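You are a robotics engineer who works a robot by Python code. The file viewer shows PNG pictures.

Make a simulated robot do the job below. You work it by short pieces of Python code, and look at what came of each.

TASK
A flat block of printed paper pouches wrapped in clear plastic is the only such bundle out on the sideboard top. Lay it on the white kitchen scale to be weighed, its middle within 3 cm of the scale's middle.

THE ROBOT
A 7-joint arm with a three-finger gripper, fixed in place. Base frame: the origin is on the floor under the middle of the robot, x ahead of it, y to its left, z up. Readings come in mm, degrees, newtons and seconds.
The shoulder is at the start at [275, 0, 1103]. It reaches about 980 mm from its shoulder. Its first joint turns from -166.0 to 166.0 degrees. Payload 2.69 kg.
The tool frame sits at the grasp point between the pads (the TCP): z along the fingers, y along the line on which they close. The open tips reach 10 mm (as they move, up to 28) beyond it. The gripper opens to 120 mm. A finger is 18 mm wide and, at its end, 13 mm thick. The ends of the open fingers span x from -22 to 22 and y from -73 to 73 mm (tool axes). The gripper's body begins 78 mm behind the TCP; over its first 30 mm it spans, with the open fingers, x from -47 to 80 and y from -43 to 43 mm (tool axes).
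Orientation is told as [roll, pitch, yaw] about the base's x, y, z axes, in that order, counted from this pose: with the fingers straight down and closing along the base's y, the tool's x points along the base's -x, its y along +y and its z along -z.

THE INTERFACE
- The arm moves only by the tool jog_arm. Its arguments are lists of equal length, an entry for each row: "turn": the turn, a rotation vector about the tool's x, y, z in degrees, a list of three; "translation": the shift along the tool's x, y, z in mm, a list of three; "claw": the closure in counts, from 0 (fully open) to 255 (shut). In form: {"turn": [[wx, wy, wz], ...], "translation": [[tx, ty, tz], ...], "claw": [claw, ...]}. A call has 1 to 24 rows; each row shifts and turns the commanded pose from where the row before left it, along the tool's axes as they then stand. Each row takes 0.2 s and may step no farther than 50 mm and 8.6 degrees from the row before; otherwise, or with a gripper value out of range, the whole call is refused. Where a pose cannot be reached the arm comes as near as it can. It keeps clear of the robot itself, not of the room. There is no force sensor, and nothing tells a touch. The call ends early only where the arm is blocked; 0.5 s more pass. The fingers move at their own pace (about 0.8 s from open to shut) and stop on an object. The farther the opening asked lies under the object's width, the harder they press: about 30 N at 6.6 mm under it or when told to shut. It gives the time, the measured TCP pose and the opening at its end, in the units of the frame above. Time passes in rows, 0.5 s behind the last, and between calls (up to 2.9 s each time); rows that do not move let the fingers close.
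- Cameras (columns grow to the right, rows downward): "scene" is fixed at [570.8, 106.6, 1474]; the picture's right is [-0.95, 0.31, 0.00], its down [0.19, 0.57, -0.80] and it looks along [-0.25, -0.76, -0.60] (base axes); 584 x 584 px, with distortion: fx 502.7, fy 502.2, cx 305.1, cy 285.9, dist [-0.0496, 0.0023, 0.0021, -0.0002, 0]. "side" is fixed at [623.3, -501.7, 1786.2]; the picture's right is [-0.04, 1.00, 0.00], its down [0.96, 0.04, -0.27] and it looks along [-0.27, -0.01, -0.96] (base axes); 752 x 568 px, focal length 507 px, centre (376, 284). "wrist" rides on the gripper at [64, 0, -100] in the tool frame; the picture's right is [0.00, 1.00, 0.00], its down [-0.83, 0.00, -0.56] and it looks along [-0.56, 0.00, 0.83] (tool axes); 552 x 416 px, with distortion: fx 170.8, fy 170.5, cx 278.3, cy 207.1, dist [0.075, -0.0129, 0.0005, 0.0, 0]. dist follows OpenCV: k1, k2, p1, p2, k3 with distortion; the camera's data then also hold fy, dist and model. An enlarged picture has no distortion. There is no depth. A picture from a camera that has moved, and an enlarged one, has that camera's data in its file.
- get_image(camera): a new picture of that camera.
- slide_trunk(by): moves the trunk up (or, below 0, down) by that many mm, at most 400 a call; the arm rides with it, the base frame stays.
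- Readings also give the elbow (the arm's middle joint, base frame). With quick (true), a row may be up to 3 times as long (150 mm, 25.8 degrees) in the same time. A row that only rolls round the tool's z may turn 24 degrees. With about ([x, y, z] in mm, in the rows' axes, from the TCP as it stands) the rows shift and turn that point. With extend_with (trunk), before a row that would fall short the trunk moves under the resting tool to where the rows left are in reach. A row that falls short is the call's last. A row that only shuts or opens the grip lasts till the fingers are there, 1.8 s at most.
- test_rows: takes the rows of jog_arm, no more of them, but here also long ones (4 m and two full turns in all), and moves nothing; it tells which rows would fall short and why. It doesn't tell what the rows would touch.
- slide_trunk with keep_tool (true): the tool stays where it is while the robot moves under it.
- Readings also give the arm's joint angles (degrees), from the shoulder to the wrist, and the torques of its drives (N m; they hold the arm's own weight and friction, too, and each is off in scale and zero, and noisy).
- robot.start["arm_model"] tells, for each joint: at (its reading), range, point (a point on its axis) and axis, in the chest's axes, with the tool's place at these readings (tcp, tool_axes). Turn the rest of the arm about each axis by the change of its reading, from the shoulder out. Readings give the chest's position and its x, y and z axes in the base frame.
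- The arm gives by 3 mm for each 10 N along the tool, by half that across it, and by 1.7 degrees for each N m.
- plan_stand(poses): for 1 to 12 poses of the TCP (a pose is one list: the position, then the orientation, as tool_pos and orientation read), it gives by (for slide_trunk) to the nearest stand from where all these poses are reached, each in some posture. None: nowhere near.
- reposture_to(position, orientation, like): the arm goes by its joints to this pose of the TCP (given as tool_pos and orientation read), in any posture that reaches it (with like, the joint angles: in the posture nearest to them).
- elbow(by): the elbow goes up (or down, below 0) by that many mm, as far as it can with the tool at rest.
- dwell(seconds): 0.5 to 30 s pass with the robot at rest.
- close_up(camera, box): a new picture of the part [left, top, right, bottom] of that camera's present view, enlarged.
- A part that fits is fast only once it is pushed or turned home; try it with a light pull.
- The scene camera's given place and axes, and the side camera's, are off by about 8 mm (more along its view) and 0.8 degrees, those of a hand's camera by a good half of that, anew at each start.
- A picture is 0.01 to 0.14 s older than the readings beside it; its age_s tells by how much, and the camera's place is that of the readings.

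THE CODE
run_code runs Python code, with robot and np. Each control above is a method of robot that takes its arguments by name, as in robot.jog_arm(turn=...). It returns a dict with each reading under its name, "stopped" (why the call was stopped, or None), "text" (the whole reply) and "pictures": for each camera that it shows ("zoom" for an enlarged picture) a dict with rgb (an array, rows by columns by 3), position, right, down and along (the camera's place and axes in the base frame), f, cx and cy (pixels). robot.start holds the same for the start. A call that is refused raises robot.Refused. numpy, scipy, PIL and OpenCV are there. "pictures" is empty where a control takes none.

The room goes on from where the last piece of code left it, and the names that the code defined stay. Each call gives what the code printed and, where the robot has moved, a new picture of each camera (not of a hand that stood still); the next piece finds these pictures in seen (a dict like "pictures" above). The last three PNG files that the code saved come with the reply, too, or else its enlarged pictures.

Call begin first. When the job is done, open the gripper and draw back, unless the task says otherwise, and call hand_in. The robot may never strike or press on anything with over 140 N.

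Request:
begin()

```text
The code runs in /workdir/runs/start0.
clock: 0.0
tool_pos: [377.1, -357.1, 1070.4]
orientation: [0.0, 0.0, 0.0]
grip_width: 119.8
joint angles: [56.0, 5.2, -19.0, 122.8, 2.2, 52.2, -76.3]
joint torques: [-0.27, -12.4, -0.35, -8.6, 0.21, -0.04, 0.04]
elbow: [303.8, -66.4, 1492.6]
trunk travel left (down, up): [-400.0, 186.0]
chest position: [274.8, -0.0, 1101.0]
chest axes: [[1.0, 0.0, -0.0006], [0.0, 1.0, 0.0004], [0.0006, -0.0004, 1.0]]
at 0 s; pictures: scene, wrist, side
```

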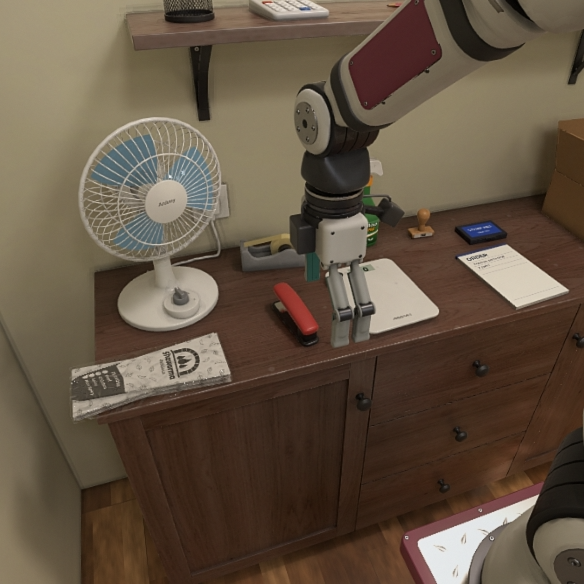

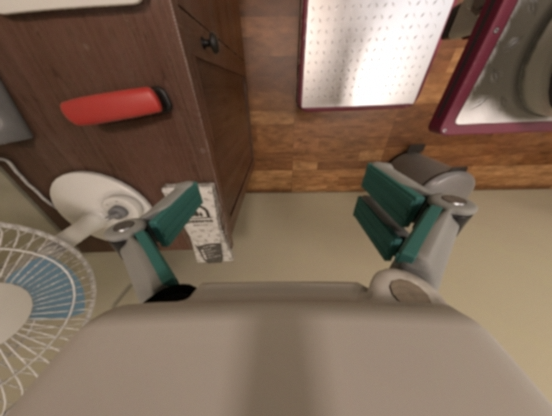

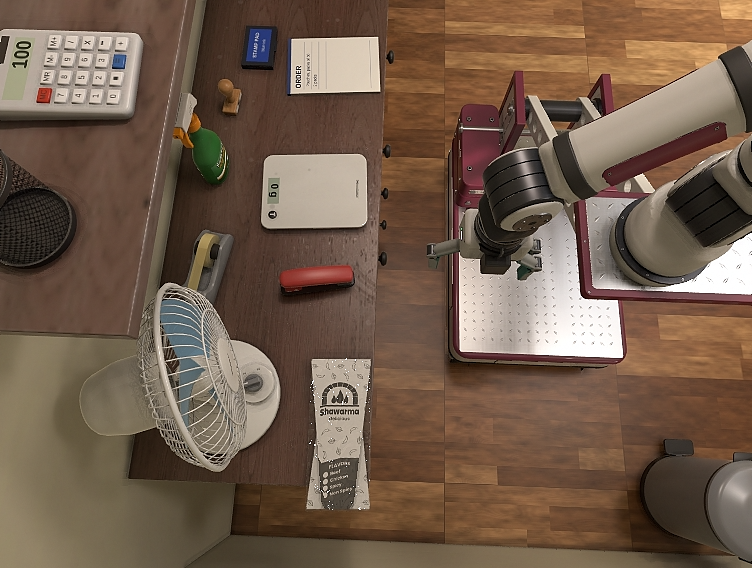

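```python
print(robot.start.keys())
for k,v in robot.start.items():
    if k not in('pictures','text'): print(k,v)
for k,v in robot.start['pictures'].items():
    print(k,{a:b for a,b in v.items() if a!='rgb'})
from PIL import Image
r=robot.close_up(camera='side',box=[270,340,420,530]); Image.fromarray(r['pictures']['zoom']['rgb']).save('a.png'); print({a:b for a,b in r['pictures']['zoom'].items() if a!='rgb'})
r=robot.close_up(camera='scene',box=[55,290,255,460]); Image.fromarray(r['pictures']['zoom']['rgb']).save('b.png'); print({a:b for a,b in r['pictures']['zoom'].items() if a!='rgb'})
r=robot.close_up(camera='wrist',box=[150,160,270,280]); Image.fromarray(r['pictures']['zoom']['rgb']).save('c.png')
```

```text
dict_keys(['stopped', 'text', 'clock', 'tool_pos', 'orientation', 'grip_width', 'joint angles', 'joint torques', 'elbow', 'trunk travel left (down, up)', 'chest position', 'chest axes', 'pictures', 'arm_model'])
stopped None
clock 0.0
tool_pos [377.1, -357.1, 1070.4]
orientation [0.0, 0.0, 0.0]
grip_width 119.8
joint angles [56.0, 5.2, -19.0, 122.8, 2.2, 52.2, -76.3]
joint torques [-0.27, -12.4, -0.35, -8.6, 0.21, -0.04, 0.04]
elbow [303.8, -66.4, 1492.6]
trunk travel left (down, up) [-400.0, 186.0]
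chest position [274.8, -0.0, 1101.0]
chest axes [[1.0, 0.0, -0.0006], [0.0, 1.0, 0.0004], [0.0006, -0.0004, 1.0]]
arm_model {'at': [56.02, 5.25, -19.02, 122.82, 2.16, 52.24, -76.28], 'range': [[-164.0, 164.0], [-84.0, 118.0], [-147.0, 147.0], [2.0, 147.0], [-164.0, 164.0], [-115.0, 115.0], [-172.0, 172.0]], 'point': [[-0.6, 0.3, -156.4], [-0.7, 0.4, 1.4], [5.3, -8.5, 118.6], [29.0, -66.3, 388.7], [56.9, -174.3, 351.0], [101.3, -356.0, 206.3], [101.4, -356.1, 136.3]], 'axis': [[0.0006, -0.0004, -1.0], [0.8292, 0.559, 0.0003], [0.0505, -0.0754, 0.9959], [0.9653, 0.2594, -0.0293], [0.1879, -0.7682, -0.612], [0.9715, 0.2372, 0.0005], [0.0006, -0.0004, -1.0]], 'slides': [False, False, False, False, False, False, False], 'tcp': [101.5, -356.1, -29.1], 'tool_axes': [[-1.0, 0.0, -0.0006], [0.0, 1.0, -0.0004], [0.0006, -0.0004, -1.0]]}
scene {'position': array([ 570.8,  106.6, 1474. ]), 'right': array([-0.9508,  0.3099,  0.    ]), 'down': array([ 0.187 ,  0.5737, -0.7975]), 'along': array([-0.2472, -0.7582, -0.6034]), 'f': 502.7, 'cx': 305.1, 'cy': 285.9, 'fy': 502.2, 'dist': array([-0.0496,  0.0023,  0.0021, -0.0002,  0.    ]), 'model': 'radial', 'age_s': 0.035}
wrist {'position': array([ 313.2, -358.1, 1169.7]), 'right': array([-3.e-03,  1.e+00, -5.e-04]), 'down': array([0.8311, 0.0027, 0.5561]), 'along': array([ 0.5561,  0.0011, -0.8311]), 'f': 170.8, 'cx': 278.3, 'cy': 207.1, 'fy': 170.5, 'dist': array([ 0.075 , -0.0129,  0.0005,  0.    ,  0.    ]), 'model': 'radial', 'age_s': 0.042}
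side {'position': array([ 623.3, -501.7, 1786.2]), 'right': array([-0.0371,  0.9993,  0.    ]), 'down': array([ 0.9613,  0.0357, -0.2732]), 'along': array([-0.273 , -0.0101, -0.9619]), 'f': 506.9, 'cx': 376.0, 'cy': 284.0, 'age_s': 0.04}
{'position': array([ 623.3, -501.7, 1786.2]), 'right': array([-0.0371,  0.9993,  0.    ]), 'down': array([ 0.9613,  0.0357, -0.2732]), 'along': array([-0.273 , -0.0101, -0.9619]), 'f': 1515.3, 'cx': 468.7, 'cy': -167.4, 'age_s': 0.04}
{'position': array([ 570.8,  106.6, 1474. ]), 'right': array([-0.9508,  0.3099,  0.    ]), 'down': array([ 0.187 ,  0.5737, -0.7975]), 'along': array([-0.2472, -0.7582, -0.6034]), 'f': 1437.1, 'cx': 727.1, 'cy': 33.6, 'age_s': 0.035}
at 0 s; pictures: a.png, b.png, c.png
```

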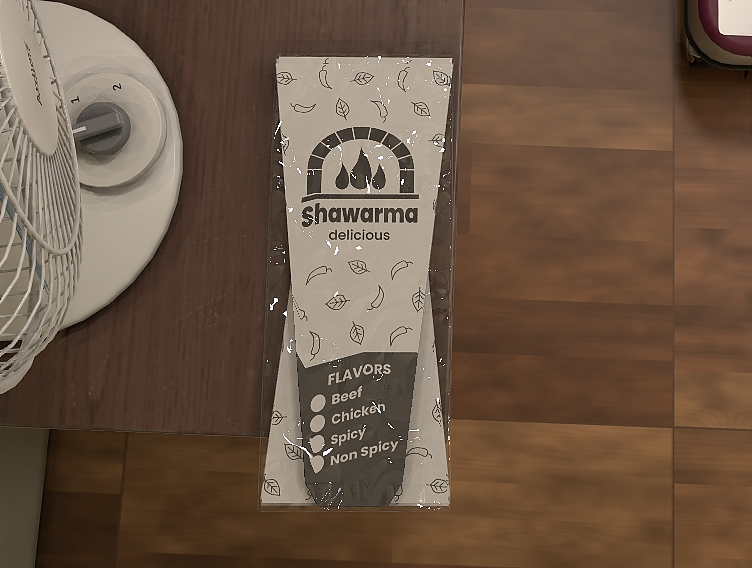

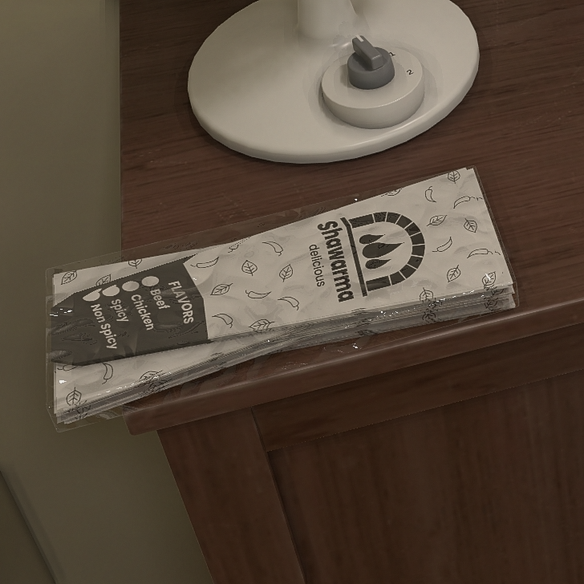

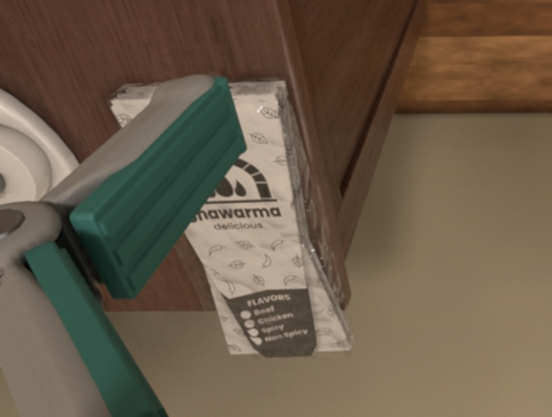

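```python
import cv2
def ray(c,u,v):
    if 'dist' in c and c.get('dist') is not None:
        K=np.array([[c['f'],0,c['cx']],[0,c.get('fy',c['f']),c['cy']],[0,0,1]])
        x,y=cv2.undistortPoints(np.array([[[u,v]]],float),K,np.array(c['dist'],float))[0,0]
    else:
        x,y=(u-c['cx'])/c['f'],(v-c['cy'])/c['f']
    d=x*np.array(c['right'])+y*np.array(c['down'])+np.array(c['along'])
    return np.array(c['position'],float),d/np.linalg.norm(d)
def tri(*obs):
    A=np.zeros((3,3));b=np.zeros(3);rs=[]
    for c,u,v in obs:
        p,d=ray(c,u,v);M=np.eye(3)-np.outer(d,d);A+=M;b+=M@p;rs.append((p,M))
    X=np.linalg.solve(A,b)
    return X.round(1),[round(float(np.linalg.norm(M@(X-p))),1) for p,M in rs]
def onz(c,u,v,z):
    p,d=ray(c,u,v);return (p+d*(z-p[2])/d[2]).round(1)
def proj(c,X):
    q=np.array(X,float)-c['position'];x=q@c['right']/(q@c['along']);y=q@c['down']/(q@c['along'])
    if c.get('dist') is not None:
        k1,k2,p1,p2,k3=c['dist'];r2=x*x+y*y;g=1+k1*r2+k2*r2*r2
        x,y=x*g+2*p1*x*y+p2*(r2+2*x*x),y*g+p1*(r2+2*y*y)+2*p2*x*y
    return np.array([c['f']*x+c['cx'],c.get('fy',c['f'])*y+c['cy']]).round(1)
def zoom(cam,box,name):
    z=robot.close_up(camera=cam,box=box)['pictures']['zoom'];Image.fromarray(z['rgb']).save(name);return z
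S=robot.start['pictures']
zs=zoom('side',[270,340,420,530],'a.png');zc=zoom('scene',[55,290,255,460],'b.png')
print('top far-x0 corner',tri((zs,276,58),(zc,473,168)))
print('top near-x0 corner',tri((zs,452,58),(zc,513,285)))
print('oven left bottom',tri((zs,301,199),(zc,341,218)))
print('oven right bottom',tri((zs,419,196),(zc,367,296)))
print('beef',tri((zs,318,402),(zc,151,281)))
print('nonspicy',tri((zs,318,463),(zc,91,294)))
print('corner bl',tri((zs,261,503),(zc,53,274)))
print('corner br',tri((zs,449,503),(zc,56,414)))
print('knob fan',tri((zs,103,127),(zc,366,47)))
print('table back corner',tri((S['side'],129,478),(S['scene'],95,272)))
z1=zoom('side',[240,130,400,310],'a.png');z2=zoom('scene',[260,220,460,380],'b.png')
z3=zoom('scene',[60,350,160,440],'c.png')
```

```text
top far-x0 corner (array([ 506.8, -628.8,  818.1]), [4.4, 4.4])
top near-x0 corner (array([ 502.2, -516.8,  816.8]), [4.2, 4.2])
oven left bottom (array([ 594.9, -606.6,  819.2]), [5.9, 5.9])
oven right bottom (array([ 588.7, -533.7,  818.5]), [4.2, 4.2])
beef (array([ 712.5, -588.4,  817.5]), [5.6, 5.6])
nonspicy (array([ 746.4, -585.9,  819.9]), [5.8, 5.8])
corner bl (array([ 771.1, -618.8,  812.4]), [6.2, 6.2])
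corner br (array([ 766.6, -507.4,  808.4]), [5.4, 5.4])
knob fan (array([ 558.7, -723.1,  864.7]), [5.6, 5.6])
table back corner (array([ 735.9, -949.3,  796.7]), [7.8, 7.8])
at 0 s; pictures: a.png, b.png, c.png
```

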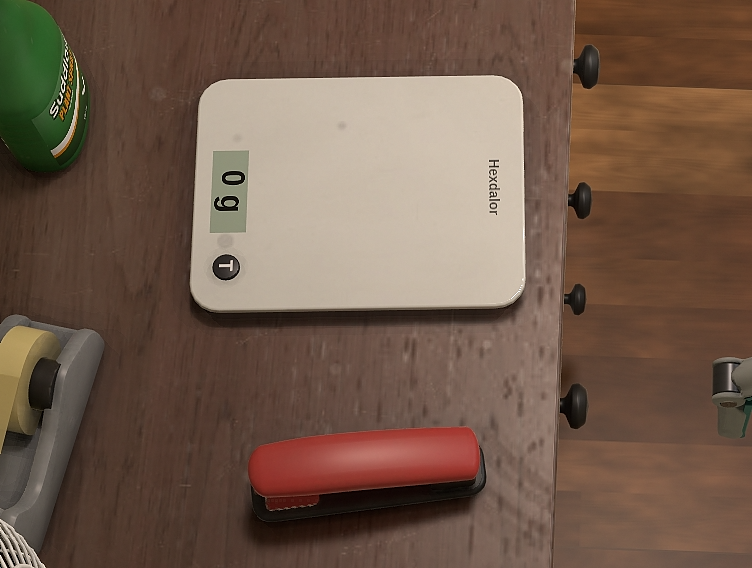

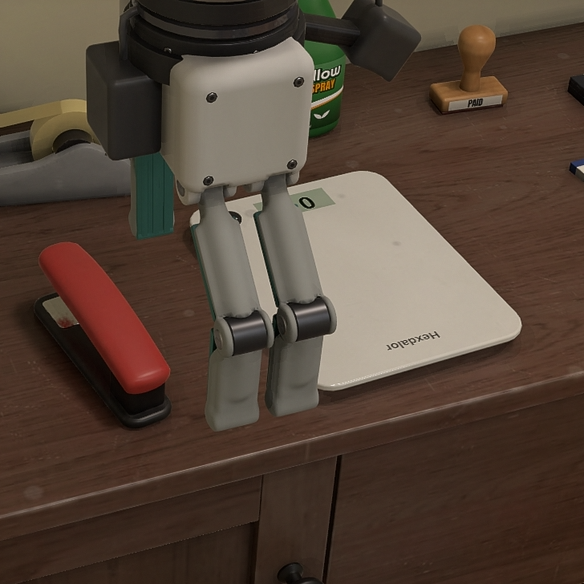

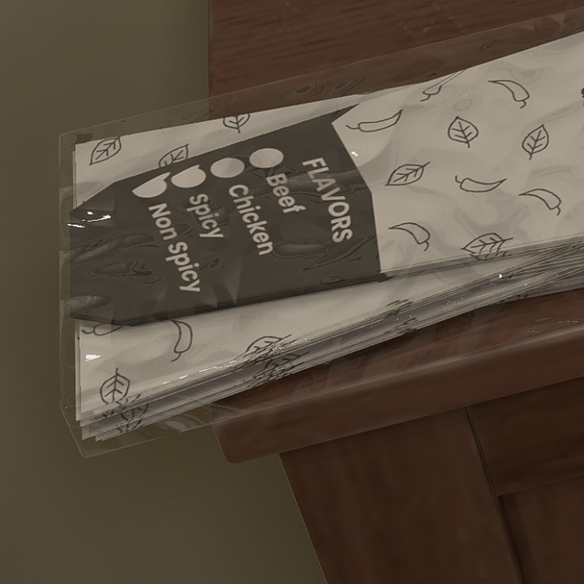

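```python
za=zoom('side',[295,345,390,417],'a.png');zb=zoom('side',[290,455,385,527],'b.png')
zd=zoom('scene',[165,320,262,417],'c.png')
for z in(za,zb,zd):print({a:b for a,b in z.items() if a!='rgb'})
print('wall',onz(S['side'],450,537,0),onz(S['side'],300,535,0))
print('scale',[onz(z1,u,v,815) for u,v in [(198,78),(523,75),(525,306),(190,310)]])
print('T',tri((z1,226,266),(z2,234,217)),'spot',tri((z1,341,126),(z2,397,243)),'H',tri((z1,493,162),(z2,436,335)))
```

```text
{'position': array([ 623.3, -501.7, 1786.2]), 'right': array([-0.0371,  0.9993,  0.    ]), 'down': array([ 0.9613,  0.0357, -0.2732]), 'along': array([-0.273 , -0.0101, -0.9619]), 'f': 3998.8, 'cx': 640.3, 'cy': -481.2, 'age_s': 0.04}
{'position': array([ 623.3, -501.7, 1786.2]), 'right': array([-0.0371,  0.9993,  0.    ]), 'down': array([ 0.9613,  0.0357, -0.2732]), 'along': array([-0.273 , -0.0101, -0.9619]), 'f': 3998.8, 'cx': 679.7, 'cy': -1349.0, 'age_s': 0.04}
{'position': array([ 570.8,  106.6, 1474. ]), 'right': array([-0.9508,  0.3099,  0.    ]), 'down': array([ 0.187 ,  0.5737, -0.7975]), 'along': array([-0.2472, -0.7582, -0.6034]), 'f': 3002.0, 'cx': 841.6, 'cy': -203.7, 'age_s': 0.035}
wall [ 950.8 -251.9    0. ] [ 962.8 -733.3    0. ]
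scale [array([  68.2, -763.8,  815. ]), array([  57.7, -542.9,  815. ]), array([ 226.4, -534.5,  815. ]), array([ 237.3, -752.5,  815. ])]
T (array([ 212.1, -730.3,  822.2]), [3.2, 3.2]) spot (array([ 107.6, -663.1,  821. ]), [3.2, 3.2]) H (array([ 129. , -560.3,  819.4]), [2.7, 2.7])
at 0 s; pictures: a.png, b.png, c.png
```

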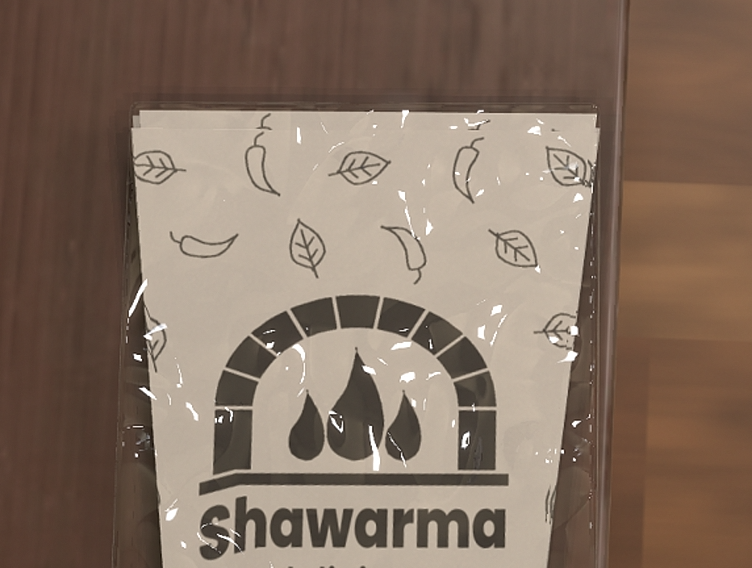

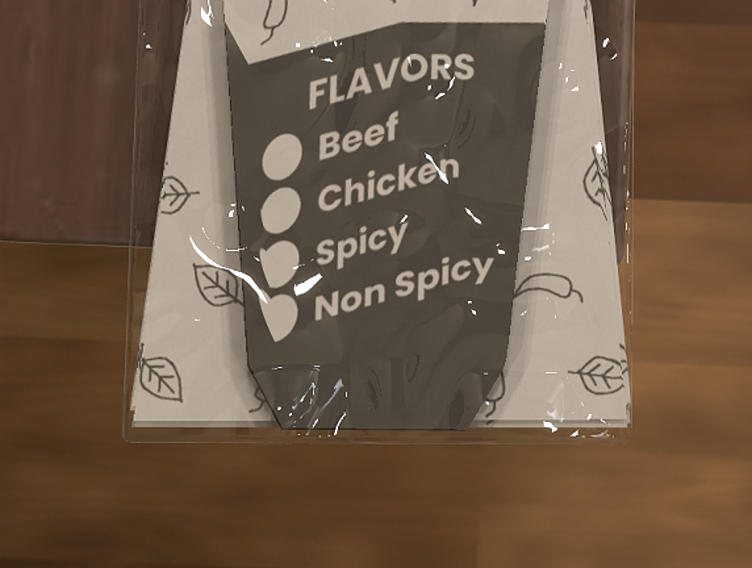

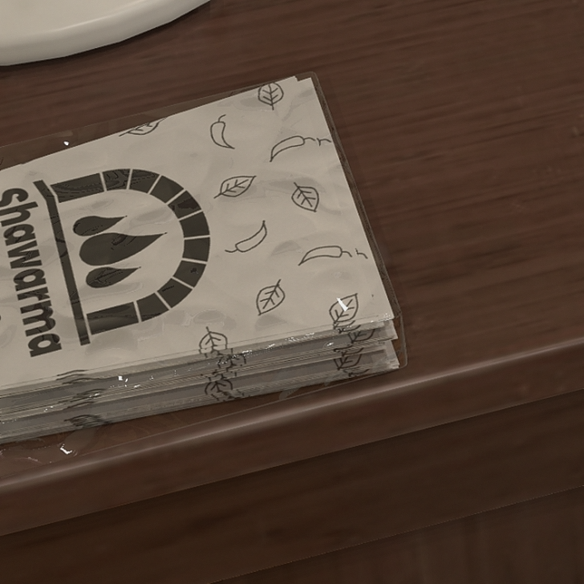

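```python
from scipy.spatial.transform import Rotation as Rot
print('fan hub',tri((S['scene'],166,203),(S['side'],233,366)))
R0=np.diag([-1.,1,-1])
def Rof(o): return Rot.from_euler('xyz',o,degrees=True).as_matrix()@R0
cur=dict(robot.start); claw=0
def rows_to(pos,o,step=30,astep=6,c=None,frm=None):
    p0=np.array(cur['tool_pos'] if frm is None else frm[0],float);Ra=Rof(cur['orientation'] if frm is None else frm[1]);Rb=Rof(o)
    rv=Rot.from_matrix(Ra.T@Rb).as_rotvec();d=np.array(pos,float)-p0
    n=int(max(1,np.ceil(np.linalg.norm(d)/step),np.ceil(np.degrees(np.linalg.norm(rv))/astep)))
    T=[];W=[];R=Ra
    for i in range(n):
        T.append((R.T@d/n).tolist());W.append(np.degrees(rv/n).tolist());R=R@Rot.from_rotvec(rv/n).as_matrix()
    return dict(turn=W,translation=T,claw=[claw if c is None else c]*n)
def show(r):
    print({k:r[k] for k in('stopped','tool_pos','orientation','grip_width','joint angles','joint torques','elbow') if k in r})
def go(pos,o,step=30,astep=6):
    global cur
    rw=rows_to(pos,o,step,astep)
    for i in range(0,len(rw['turn']),24):
        cur=robot.jog_arm(**{k:v[i:i+24] for k,v in rw.items()})
        if cur['stopped']: print(cur['text']);break
    show(cur);return cur
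print(robot.plan_stand(poses=[[637,-565,810,0,0,2],[637,-565,950,0,0,2],[147,-648,830,0,0,2],[147,-648,950,0,0,2]])['text'])
print(robot.test_rows(**rows_to([600,-540,980],[0,0,0]))['text'])
```

```text
fan hub (array([ 553. , -705.6, 1068. ]), [6.0, 6.0])
by: 0.0
every row is in reach
at 0 s; pictures: scene, wrist, side
```

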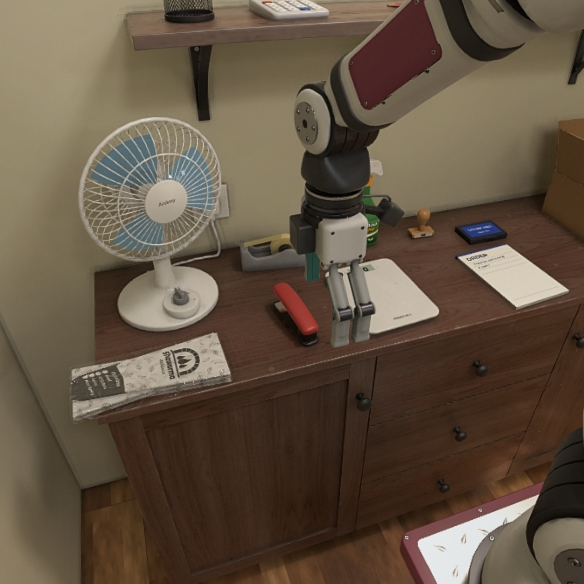

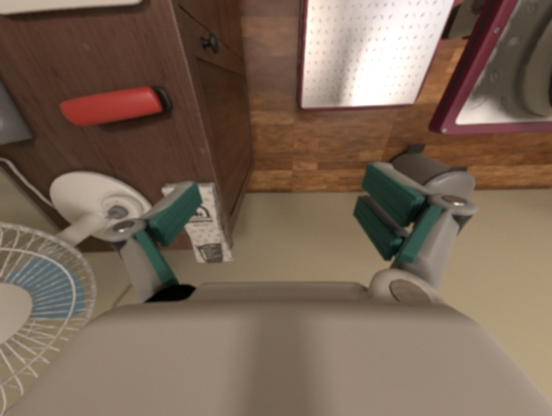

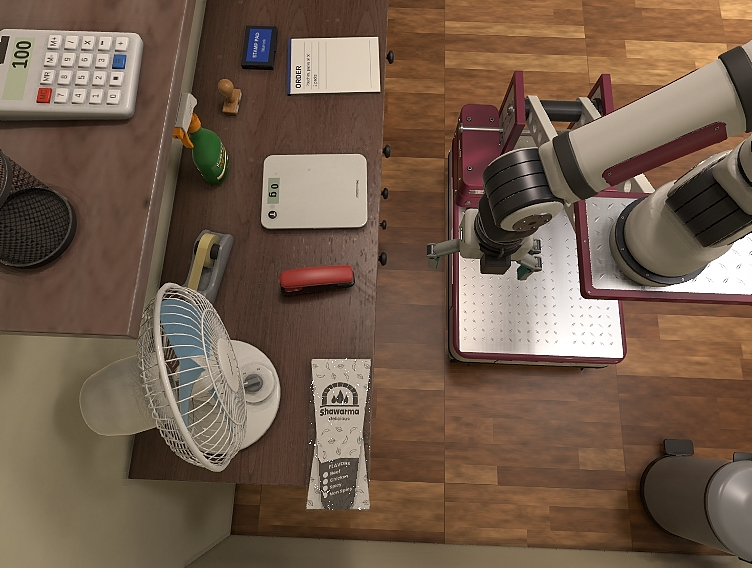

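```python
go([130,-560,950],[0,0,0])
W1=robot.get_image(camera='wrist')['pictures']['wrist']
w1=zoom('wrist',[100,20,400,246],'a.png')
go([130,-640,900],[0,0,0])
W2=robot.get_image(camera='wrist')['pictures']['wrist']
w2=zoom('wrist',[110,20,450,276],'b.png')
```

```text
{'stopped': None, 'tool_pos': [128.9, -559.6, 951.8], 'orientation': [0.1, 0.1, 0.0], 'grip_width': 119.8, 'joint angles': [91.5, 41.7, -19.9, 88.8, 16.6, 52.4, -117.0], 'joint torques': [0.01, -26.12, -2.57, -8.11, 0.17, 0.0, 0.0], 'elbow': [254.6, -289.8, 1371.1]}
{'stopped': None, 'tool_pos': [131.7, -639.0, 900.5], 'orientation': [0.2, 0.1, 0.1], 'grip_width': 119.8, 'joint angles': [93.2, 56.2, -18.1, 68.4, 17.6, 58.1, -113.0], 'joint torques': [-0.31, -30.49, -2.43, -8.5, 0.26, -0.08, -0.01], 'elbow': [245.1, -345.9, 1291.2]}
at 5 s; pictures: scene, wrist, side, a.png, b.png
```

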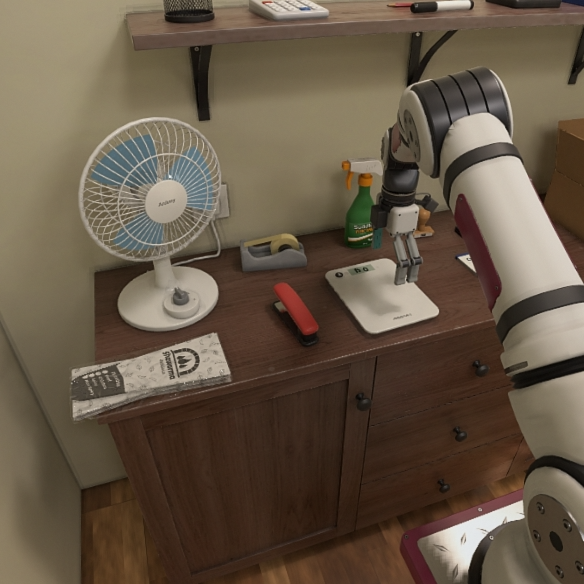

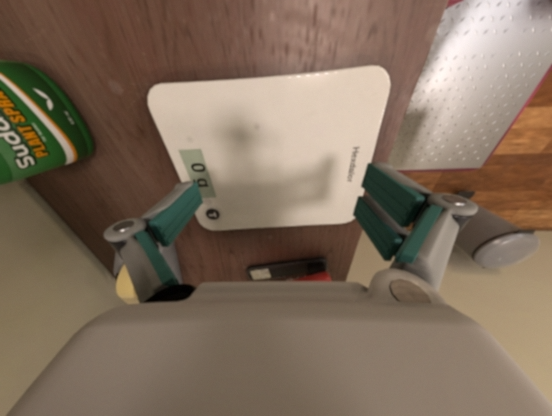

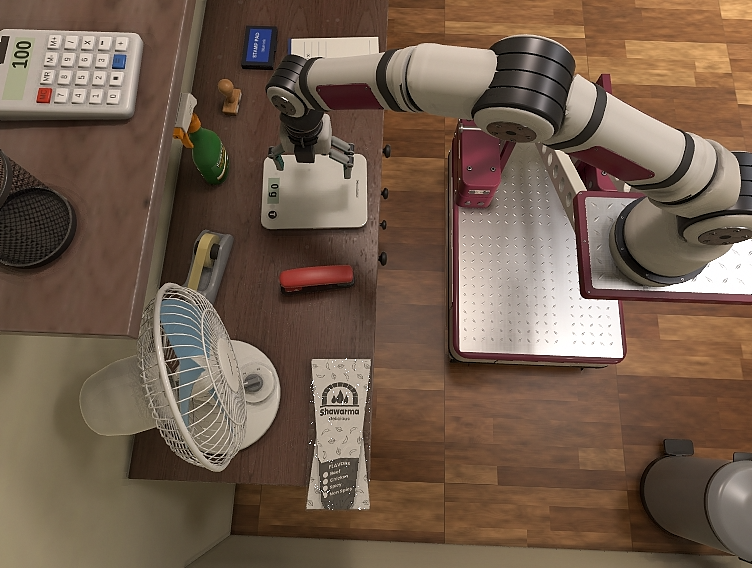

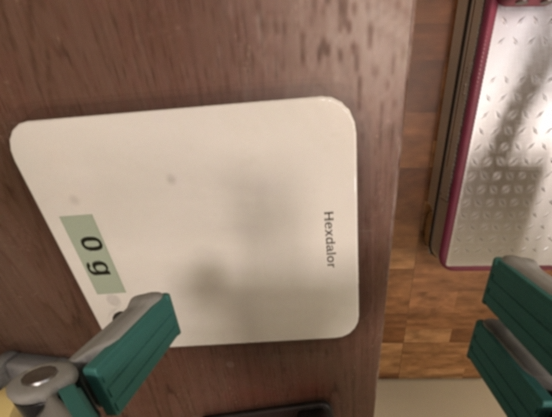

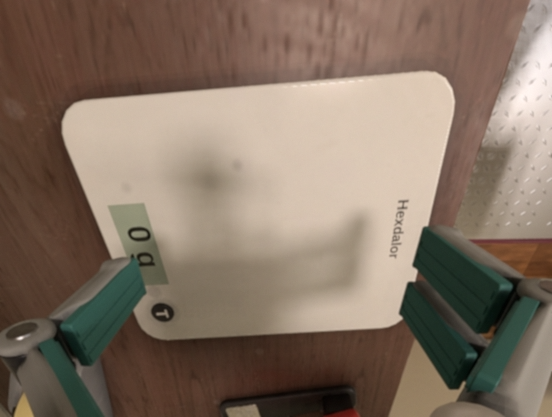

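```python
print('spot',tri((w1,171.5,179.5),(w2,237,165)))
print('spot2',tri((w1,74.5,199.5),(w2,126.5,187.5)))
print('disp tl',tri((w1,60,216),(w2,108,205.5)),'tr',tri((w1,92,213.5),(w2,143.5,203)))
print('H',tri((w1,329,214.5),(w2,403.5,203)))
print('spot all',tri((w1,171.5,179.5),(w2,237,165),(z1,341,126),(z2,397,243)))
go([130,-600,960],[0,0,0])
go([560,-520,960],[0,0,0])
go([600,-520,910],[0,0,0])
B1=robot.get_image(camera='wrist')['pictures']['wrist']
b1=zoom('wrist',[110,20,450,276],'a.png')
```

```text
spot (array([  95.9, -661. ,  806.4]), [0.5, 0.5])
spot2 (array([ 109.9, -733.8,  802.3]), [0.2, 0.2])
disp tl (array([ 121.6, -750.1,  800.7]), [0.1, 0.1]) tr (array([ 119.3, -724.9,  802.8]), [0.1, 0.1])
H (array([ 116.9, -555.6,  811. ]), [0.3, 0.3])
spot all (array([  99. , -664. ,  810.8]), [5.2, 5.4, 0.7, 10.2])
{'stopped': None, 'tool_pos': [128.5, -600.3, 958.8], 'orientation': [-0.4, -0.3, 0.1], 'grip_width': 119.8, 'joint angles': [92.7, 45.9, -18.6, 78.7, 16.3, 57.7, -114.7], 'joint torques': [0.17, -27.52, -2.81, -8.82, 0.09, -0.01, 0.05], 'elbow': [247.4, -308.0, 1347.1]}
{'stopped': None, 'tool_pos': [560.9, -521.4, 959.8], 'orientation': [0.5, 0.4, -0.1], 'grip_width': 119.8, 'joint angles': [49.2, 43.3, -19.0, 83.8, 15.5, 55.9, -72.1], 'joint torques': [-0.17, -27.29, -2.59, -8.23, 0.25, -0.07, 0.0], 'elbow': [455.5, -229.6, 1365.2]}
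{'stopped': None, 'tool_pos': [598.5, -521.3, 912.7], 'orientation': [-0.2, -0.3, -0.1], 'grip_width': 119.8, 'joint angles': [47.6, 49.2, -17.4, 80.9, 16.8, 52.1, -69.4], 'joint torques': [-0.57, -28.3, -2.28, -7.97, 0.28, -0.11, 0.04], 'elbow': [483.6, -244.9, 1334.2]}
at 11 s; pictures: scene, wrist, side, a.png
```

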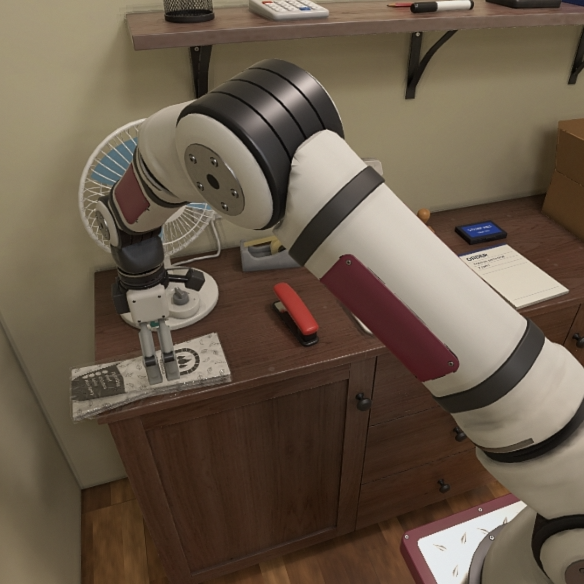

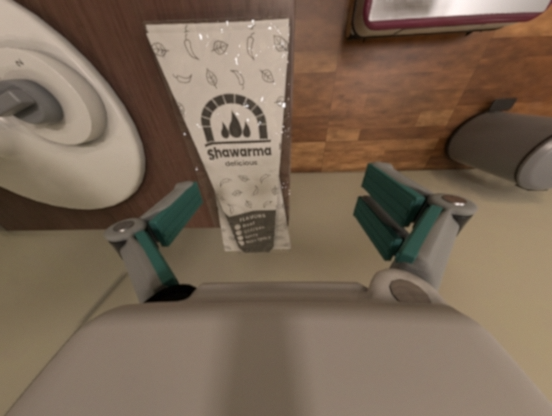

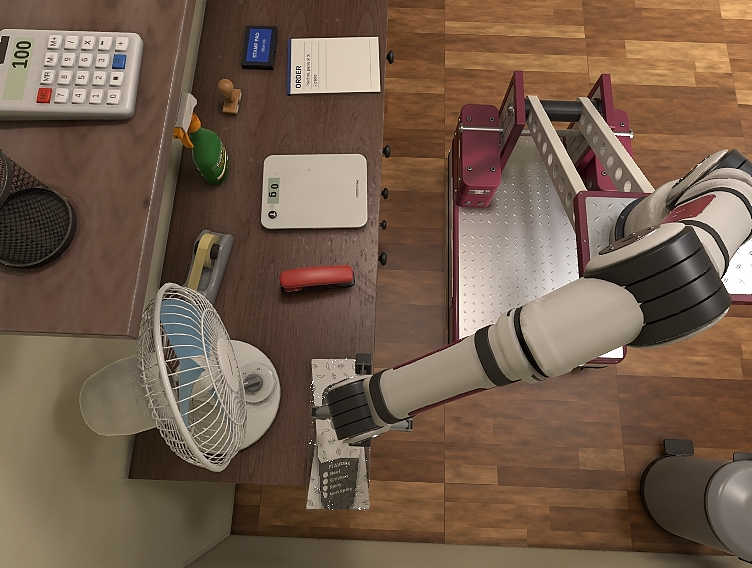

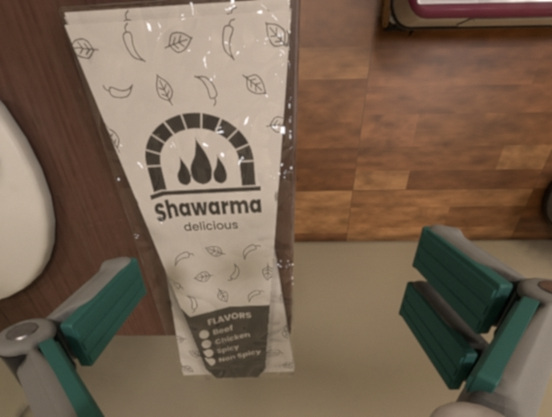

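```python
views=[]
def grab(name=None):
    r=robot.get_image(camera='wrist');c=r['pictures']['wrist']
    c=dict(c);c['tcp']=np.array(cur['tool_pos'],float);c['o']=np.array(cur['orientation'],float);views.append(c)
    if name: Image.fromarray(c['rgb']).resize((1104,832),Image.BICUBIC).save(name)
    return c
grab()
for p,o,n in [([600,-565,880],[0,0,0],None),([620,-545,885],[0,0,-35],'a.png'),([620,-565,885],[0,0,35],'b.png'),([670,-560,880],[0,0,0],None),([540,-560,880],[0,0,0],None),([630,-565,860],[0,0,2],'c.png')]:
    go(p,o);robot.dwell(seconds=0.5);grab(n)
for c in views:
    R=Rof(c['o']);print((R.T@(c['position']-c['tcp'])).round(1),(R.T@c['right']).round(4),(R.T@c['along']).round(4))
```

```text
{'stopped': None, 'tool_pos': [600.6, -564.0, 878.6], 'orientation': [0.2, -0.2, -0.2], 'grip_width': 119.8, 'joint angles': [51.2, 57.3, -16.5, 69.8, 17.1, 55.2, -70.1], 'joint torques': [-0.73, -30.52, -2.74, -8.34, 0.28, -0.08, 0.0], 'elbow': [487.8, -278.4, 1284.1]}
{'stopped': None, 'tool_pos': [621.4, -546.9, 883.4], 'orientation': [-0.4, 0.3, -34.7], 'grip_width': 119.8, 'joint angles': [43.9, 57.4, -25.3, 71.5, 25.1, 56.5, -38.0], 'joint torques': [-0.18, -29.65, -3.88, -8.27, 0.28, 0.05, 0.03], 'elbow': [514.8, -256.4, 1284.5]}
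{'stopped': None, 'tool_pos': [619.9, -564.4, 884.4], 'orientation': [-0.2, 0.0, 34.8], 'grip_width': 119.8, 'joint angles': [54.1, 57.1, -8.6, 67.2, 8.8, 56.1, -98.7], 'joint torques': [-0.33, -30.8, -1.76, -8.96, 0.12, 0.03, 0.07], 'elbow': [474.7, -285.8, 1287.1]}
{'stopped': None, 'tool_pos': [670.2, -559.8, 883.2], 'orientation': [0.0, 0.1, 0.1], 'grip_width': 119.8, 'joint angles': [46.8, 62.7, -17.5, 58.1, 17.8, 61.5, -63.8], 'joint torques': [-0.04, -31.83, -2.84, -8.64, 0.1, 0.03, 0.06], 'elbow': [514.6, -272.7, 1252.8]}
{'stopped': None, 'tool_pos': [540.2, -559.8, 878.4], 'orientation': [0.0, -0.3, 0.3], 'grip_width': 119.8, 'joint angles': [55.0, 53.1, -16.0, 79.4, 17.1, 49.7, -76.3], 'joint torques': [-0.41, -28.81, -2.82, -8.25, 0.1, 0.04, 0.06], 'elbow': [457.8, -280.1, 1312.7]}
{'stopped': None, 'tool_pos': [628.8, -565.4, 858.1], 'orientation': [0.3, 0.4, 1.4], 'grip_width': 119.8, 'joint angles': [49.5, 61.7, -16.7, 64.2, 17.4, 56.8, -68.8], 'joint torques': [-0.06, -31.82, -2.15, -8.25, 0.33, -0.1, -0.01], 'elbow': [498.8, -282.7, 1260.9]}
[ 62.8  -1.  -98.7] [5.e-03 1.e+00 8.e-04] [-0.5557  0.0021  0.8314]
[ 64.3  -0.2 -99.6] [0.0054 1.     0.0044] [-5.560e-01 -6.000e-04  8.312e-01]
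[ 65.4  -1.3 -99.2] [ 0.0063  1.     -0.0038] [-0.5563  0.0067  0.8309]
[ 65.8   0.2 -99.2] [ 5.1e-03  1.0e+00 -9.0e-04] [-0.5566  0.0035  0.8307]
[ 67.1  -1.6 -98.4] [ 0.0065  1.     -0.0013] [-0.5584  0.0047  0.8296]
[ 63.8  -0.4 -98. ] [ 2.9e-03  1.0e+00 -7.0e-04] [-0.5513  0.0023  0.8343]
[ 64.3  -0.4 -99.2] [ 5.4e-03  1.0e+00 -1.0e-04] [-0.558   0.0032  0.8299]
at 23 s; pictures: scene, wrist, side, a.png, b.png, c.png
```

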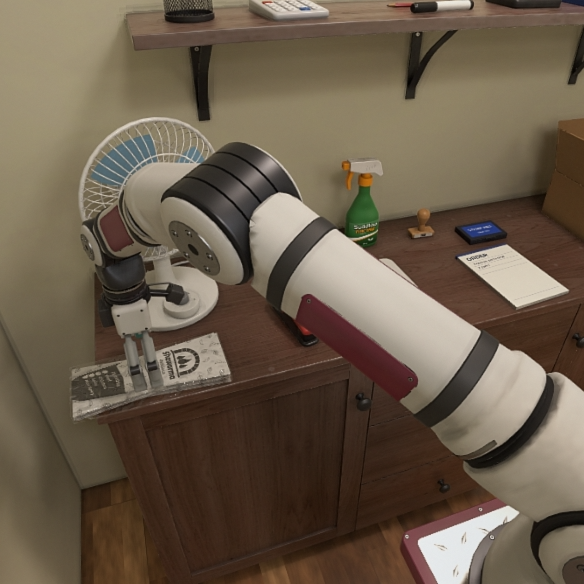

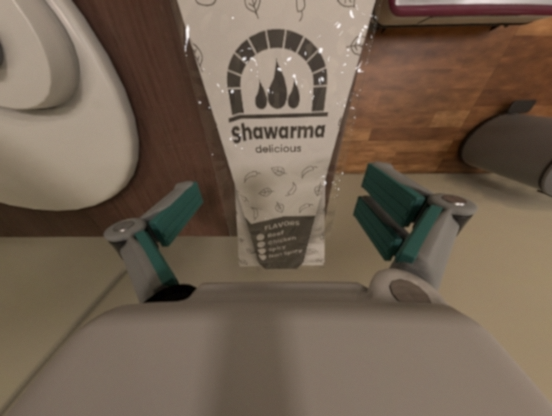

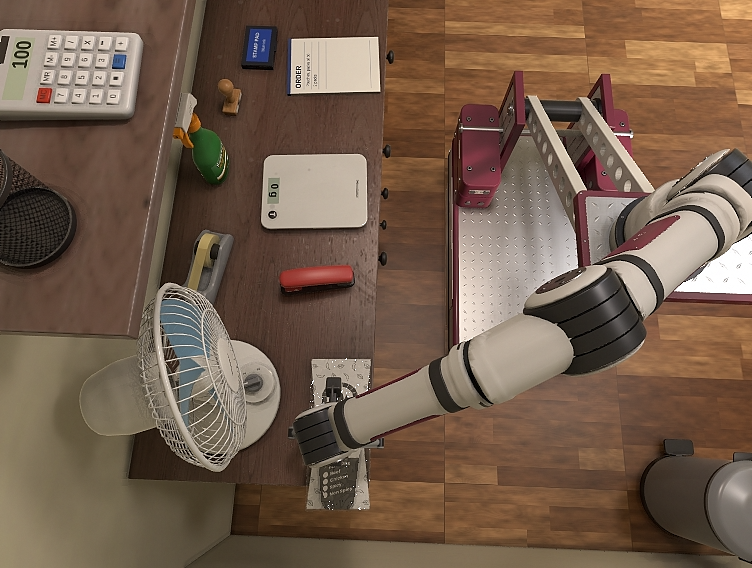

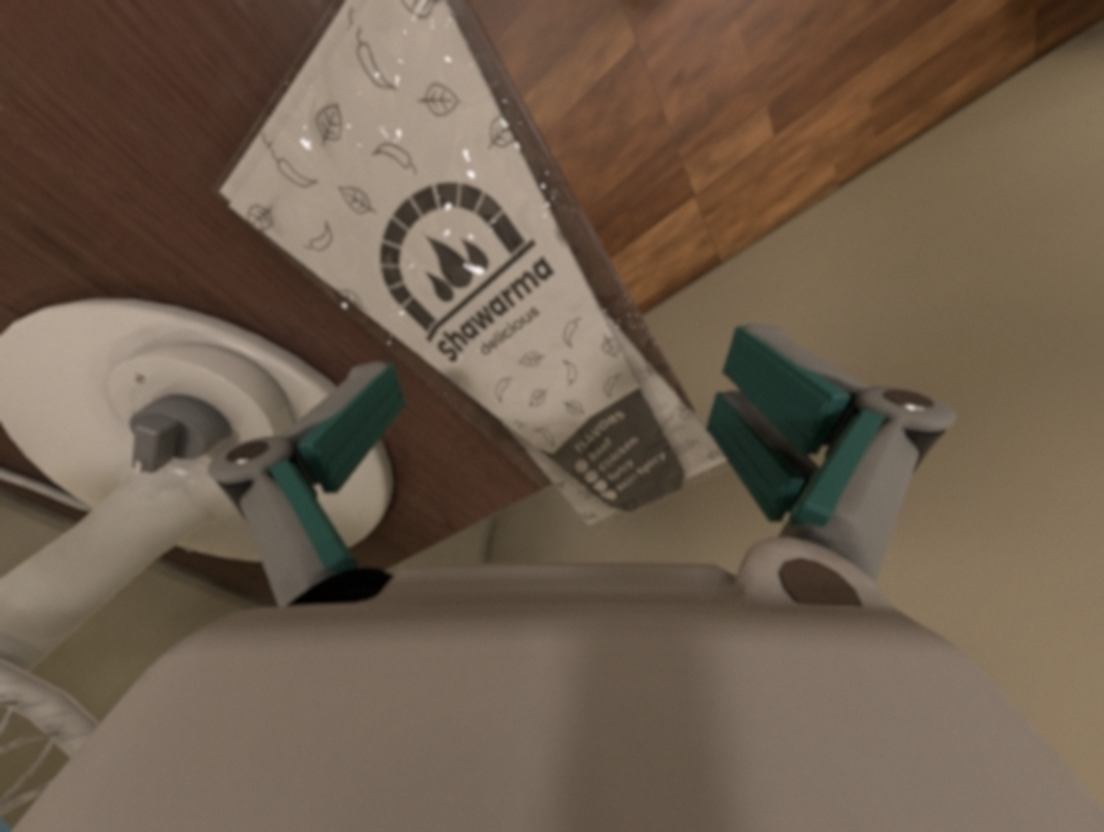

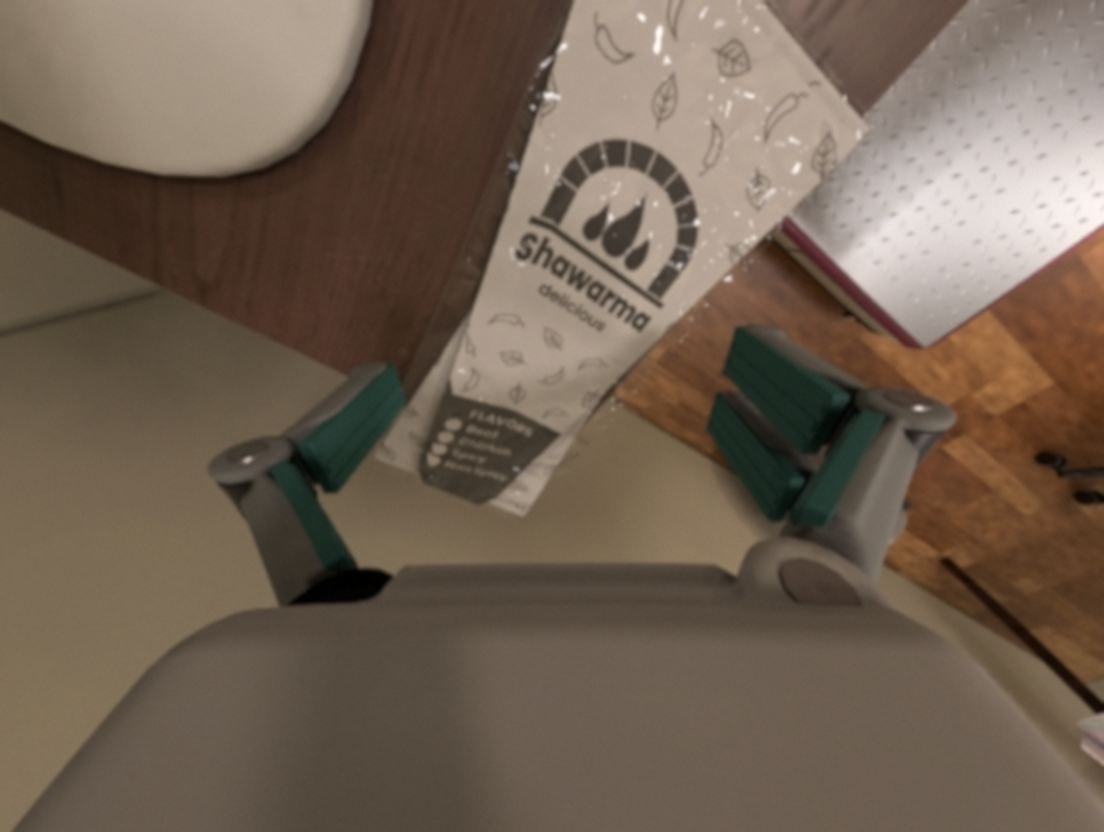

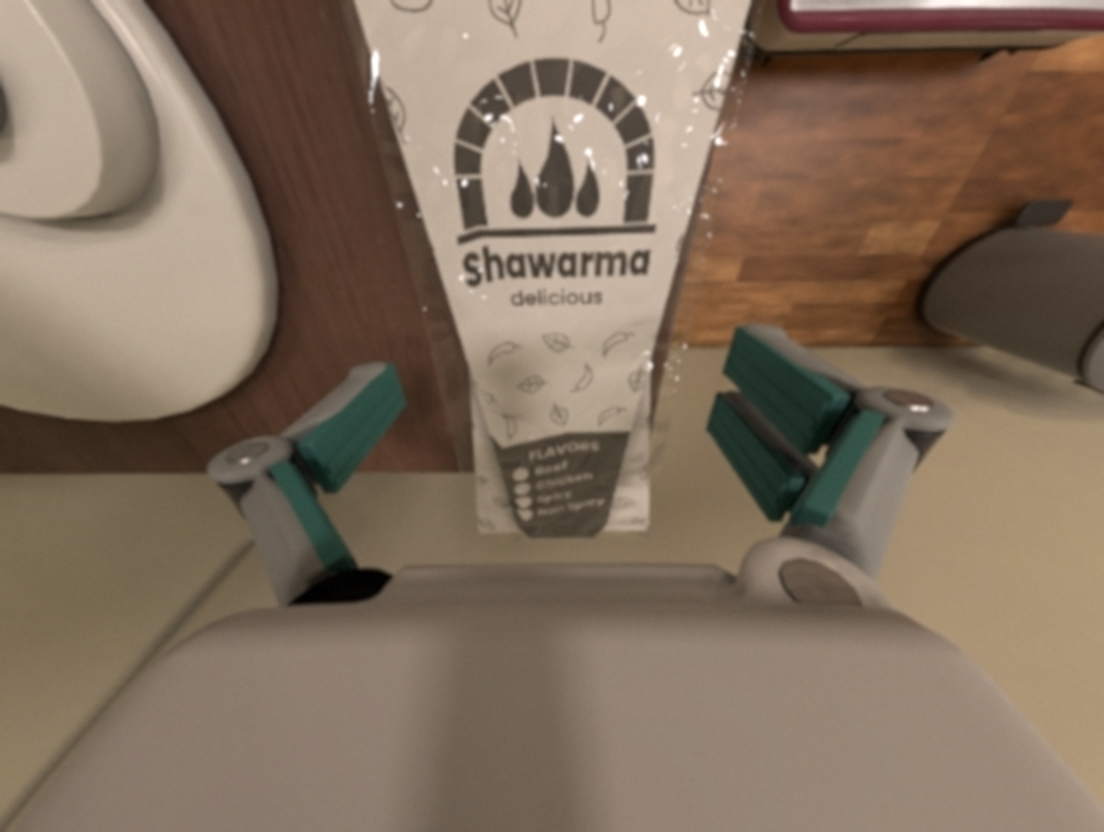

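```python
from scipy.optimize import least_squares
cur=robot.dwell(seconds=0.5);show(cur)
def projN(c,X):
    q=np.array(X,float)-c['position'];w=q@c['along'];x=q@c['right']/w;y=q@c['down']/w
    if c.get('dist') is not None:
        k1,k2,p1,p2,k3=c['dist'];r2=x*x+y*y;g=1+k1*r2+k2*r2*r2
        x,y=x*g+2*p1*x*y+p2*(r2+2*x*x),y*g+p1*(r2+2*y*y)+2*p2*x*y
    return np.stack([c['f']*x+c['cx'],c.get('fy',c['f'])*y+c['cy']],-1)
def rect(c,z,x0,x1,y0,y1,s=3):
    xs=np.arange(x0,x1,1/s);ys=np.arange(y0,y1,1/s)
    X=np.stack(np.broadcast_arrays(xs[:,None],ys[None,:],z),-1)
    uv=projN(c,X).astype(np.float32)
    return cv2.remap(c['rgb'],uv[...,0],uv[...,1],cv2.INTER_CUBIC)
box=(470,800,-650,-480)
rs=[rect(c,812,*box) for c in views];ref=rect(zs,812,*box)
Image.fromarray(np.hstack([ref]+rs)).resize((2040,495)).save('a.png')
g=lambda im:cv2.GaussianBlur(cv2.cvtColor(im,cv2.COLOR_RGB2GRAY).astype(np.float32),(0,0),1.5)
# feature centres in side zoom
feats=[(340,108),(380,110),(303,108),(366,78),(325,76),(406,77),(360,135),(325,150),(396,150),(361,175),(315,195),(405,195),(335,214),(385,214),(360,236),(358,267),(318,271),(402,268),(377,297),(335,302),(357,333),(350,370),(319,412)]
obs=[];P0=[]
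for j,(u,v) in enumerate(feats):
    X=onz(zs,u,v,812);P0.append(X)
    i0=int(round((X[0]-box[0])*3));j0=int(round((X[1]-box[2])*3));h=30
    T=g(ref)[i0-h:i0+h+1,j0-h:j0+h+1]
    P0[-1]=np.array([box[0]+i0/3,box[2]+j0/3,812])
    for k,r in enumerate(rs):
        m=55;a=max(0,i0-h-m);b=max(0,j0-h-m)
        res=cv2.matchTemplate(g(r)[a:i0+h+m,b:j0+h+m],T,cv2.TM_CCOEFF_NORMED)
        _,mx,_,l=cv2.minMaxLoc(res)
        if mx>0.72:
            Y=np.array([box[0]+(a+l[1]+h)/3,box[2]+(b+l[0]+h)/3,812]);uv=projN(views[k],Y)
            if 8<uv[1]<280: obs.append((j,k,uv,mx))
print(len(obs),np.bincount([o[1] for o in obs]))
def corr(c,m):
    M=np.stack([c['right'],c['down'],c['along']],1);c=dict(c)
    c['position']=c['position']+M@m[:3];M=M@Rot.from_rotvec(np.radians(m[3:6])).as_matrix()
    c['right'],c['down'],c['along']=M.T;return c
P0=np.array(P0);nv=len(views)
def resid(p):
    m=p[:6];e=p[6:6+6*nv].reshape(nv,6);P=p[6+6*nv:].reshape(-1,3)
    cs=[corr(c,m+e[k]) for k,c in enumerate(views)]
    r=[(projN(cs[k],P[j])-uv)/0.4 for j,k,uv,_ in obs]
    return np.concatenate(r+[m[:3]/3,m[3:]/0.4,(e[:,:3]/0.5).ravel(),(e[:,3:]/0.12).ravel(),((P-P0)/50).ravel()])
sol=least_squares(resid,np.r_[np.zeros(6+6*nv),P0.ravel()],loss='soft_l1')
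mount=sol.x[:6];P=sol.x[6+6*nv:].reshape(-1,3)
print('mount',mount.round(2));print(sol.x[6:6+6*nv].reshape(nv,6).round(2));print(np.c_[P,P-P0].round(1));print('rms',np.sqrt(np.mean(sol.fun[:2*len(obs)]**2))*0.4)
print('sd',np.sqrt(np.diag(np.linalg.inv(sol.jac.T@sol.jac)))[[0,1,2,3,4,5,6+6*nv+27,6+6*nv+28,6+6*nv+29]].round(2))
```

```text
{'stopped': None, 'tool_pos': [629.0, -565.4, 858.3], 'orientation': [0.2, 0.2, 1.4], 'grip_width': 119.8, 'joint angles': [49.6, 61.6, -16.6, 64.3, 17.4, 56.6, -68.9], 'joint torques': [-0.29, -31.38, -2.59, -8.49, 0.19, -0.01, 0.03], 'elbow': [498.8, -282.7, 1260.9]}
106 [16 16 19 16 12 14 13]
mount [ 0.42  0.77  0.79 -0.1  -0.59  0.78]
[[ 0.04 -1.    0.08  0.09  0.01  0.03]
 [-0.18 -0.44  0.39  0.05 -0.04  0.01]
 [ 0.08  0.52 -0.11 -0.04 -0.   -0.02]
 [-0.02  0.4  -0.07 -0.07 -0.02  0.01]
 [ 0.29 -0.14  0.31  0.    0.02  0.06]
 [-0.27 -0.01 -0.17  0.01 -0.02 -0.05]
 [ 0.07  0.32 -0.34 -0.04  0.02 -0.01]]
[[ 5.282e+02 -5.824e+02  8.169e+02 -3.500e+00  4.600e+00  4.900e+00]
 [ 5.285e+02 -5.575e+02  8.169e+02 -3.500e+00  3.900e+00  4.900e+00]
 [ 5.291e+02 -6.055e+02  8.166e+02 -3.500e+00  4.900e+00  4.600e+00]
 [ 5.089e+02 -5.673e+02  8.165e+02 -3.100e+00  4.000e+00  4.500e+00]
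 [ 5.085e+02 -5.931e+02  8.163e+02 -3.200e+00  4.500e+00  4.300e+00]
 [ 5.068e+02 -5.427e+02  8.122e+02 -3.900e+00  3.300e+00  2.000e-01]
 [ 5.442e+02 -5.692e+02  8.166e+02 -3.800e+00  4.200e+00  4.600e+00]
 [ 5.542e+02 -5.901e+02  8.165e+02 -4.100e+00  4.600e+00  4.500e+00]
 [ 5.526e+02 -5.463e+02  8.164e+02 -4.100e+00  3.700e+00  4.400e+00]
 [ 5.684e+02 -5.673e+02  8.164e+02 -4.300e+00  4.100e+00  4.400e+00]
 [ 5.812e+02 -5.946e+02  8.169e+02 -4.800e+00  4.700e+00  4.900e+00]
 [ 5.793e+02 -5.396e+02  8.167e+02 -4.700e+00  3.400e+00  4.700e+00]
 [ 5.921e+02 -5.817e+02  8.166e+02 -4.900e+00  4.300e+00  4.600e+00]
 [ 5.911e+02 -5.512e+02  8.168e+02 -4.900e+00  3.800e+00  4.800e+00]
 [ 6.044e+02 -5.658e+02  8.169e+02 -5.300e+00  3.900e+00  4.900e+00]
 [ 6.227e+02 -5.661e+02  8.169e+02 -5.600e+00  3.900e+00  4.900e+00]
 [ 6.263e+02 -5.911e+02  8.107e+02 -5.000e+00  3.500e+00 -1.300e+00]
 [ 6.222e+02 -5.393e+02  8.166e+02 -5.400e+00  3.400e+00  4.600e+00]
 [ 6.394e+02 -5.535e+02  8.169e+02 -5.900e+00  3.800e+00  4.900e+00]
 [ 6.432e+02 -5.789e+02  8.166e+02 -6.100e+00  4.100e+00  4.600e+00]
 [ 6.643e+02 -5.645e+02  8.103e+02 -2.700e+00  3.800e+00 -1.700e+00]
 [ 6.821e+02 -5.672e+02  8.168e+02 -6.500e+00  4.100e+00  4.800e+00]
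 [ 7.057e+02 -5.843e+02  8.168e+02 -7.300e+00  4.400e+00  4.800e+00]]
rms 0.13289249481017837
sd [1.22 1.93 2.61 0.3  0.31 0.39 0.85 0.98 3.25]
at 24 s; pictures: scene, wrist, side
```

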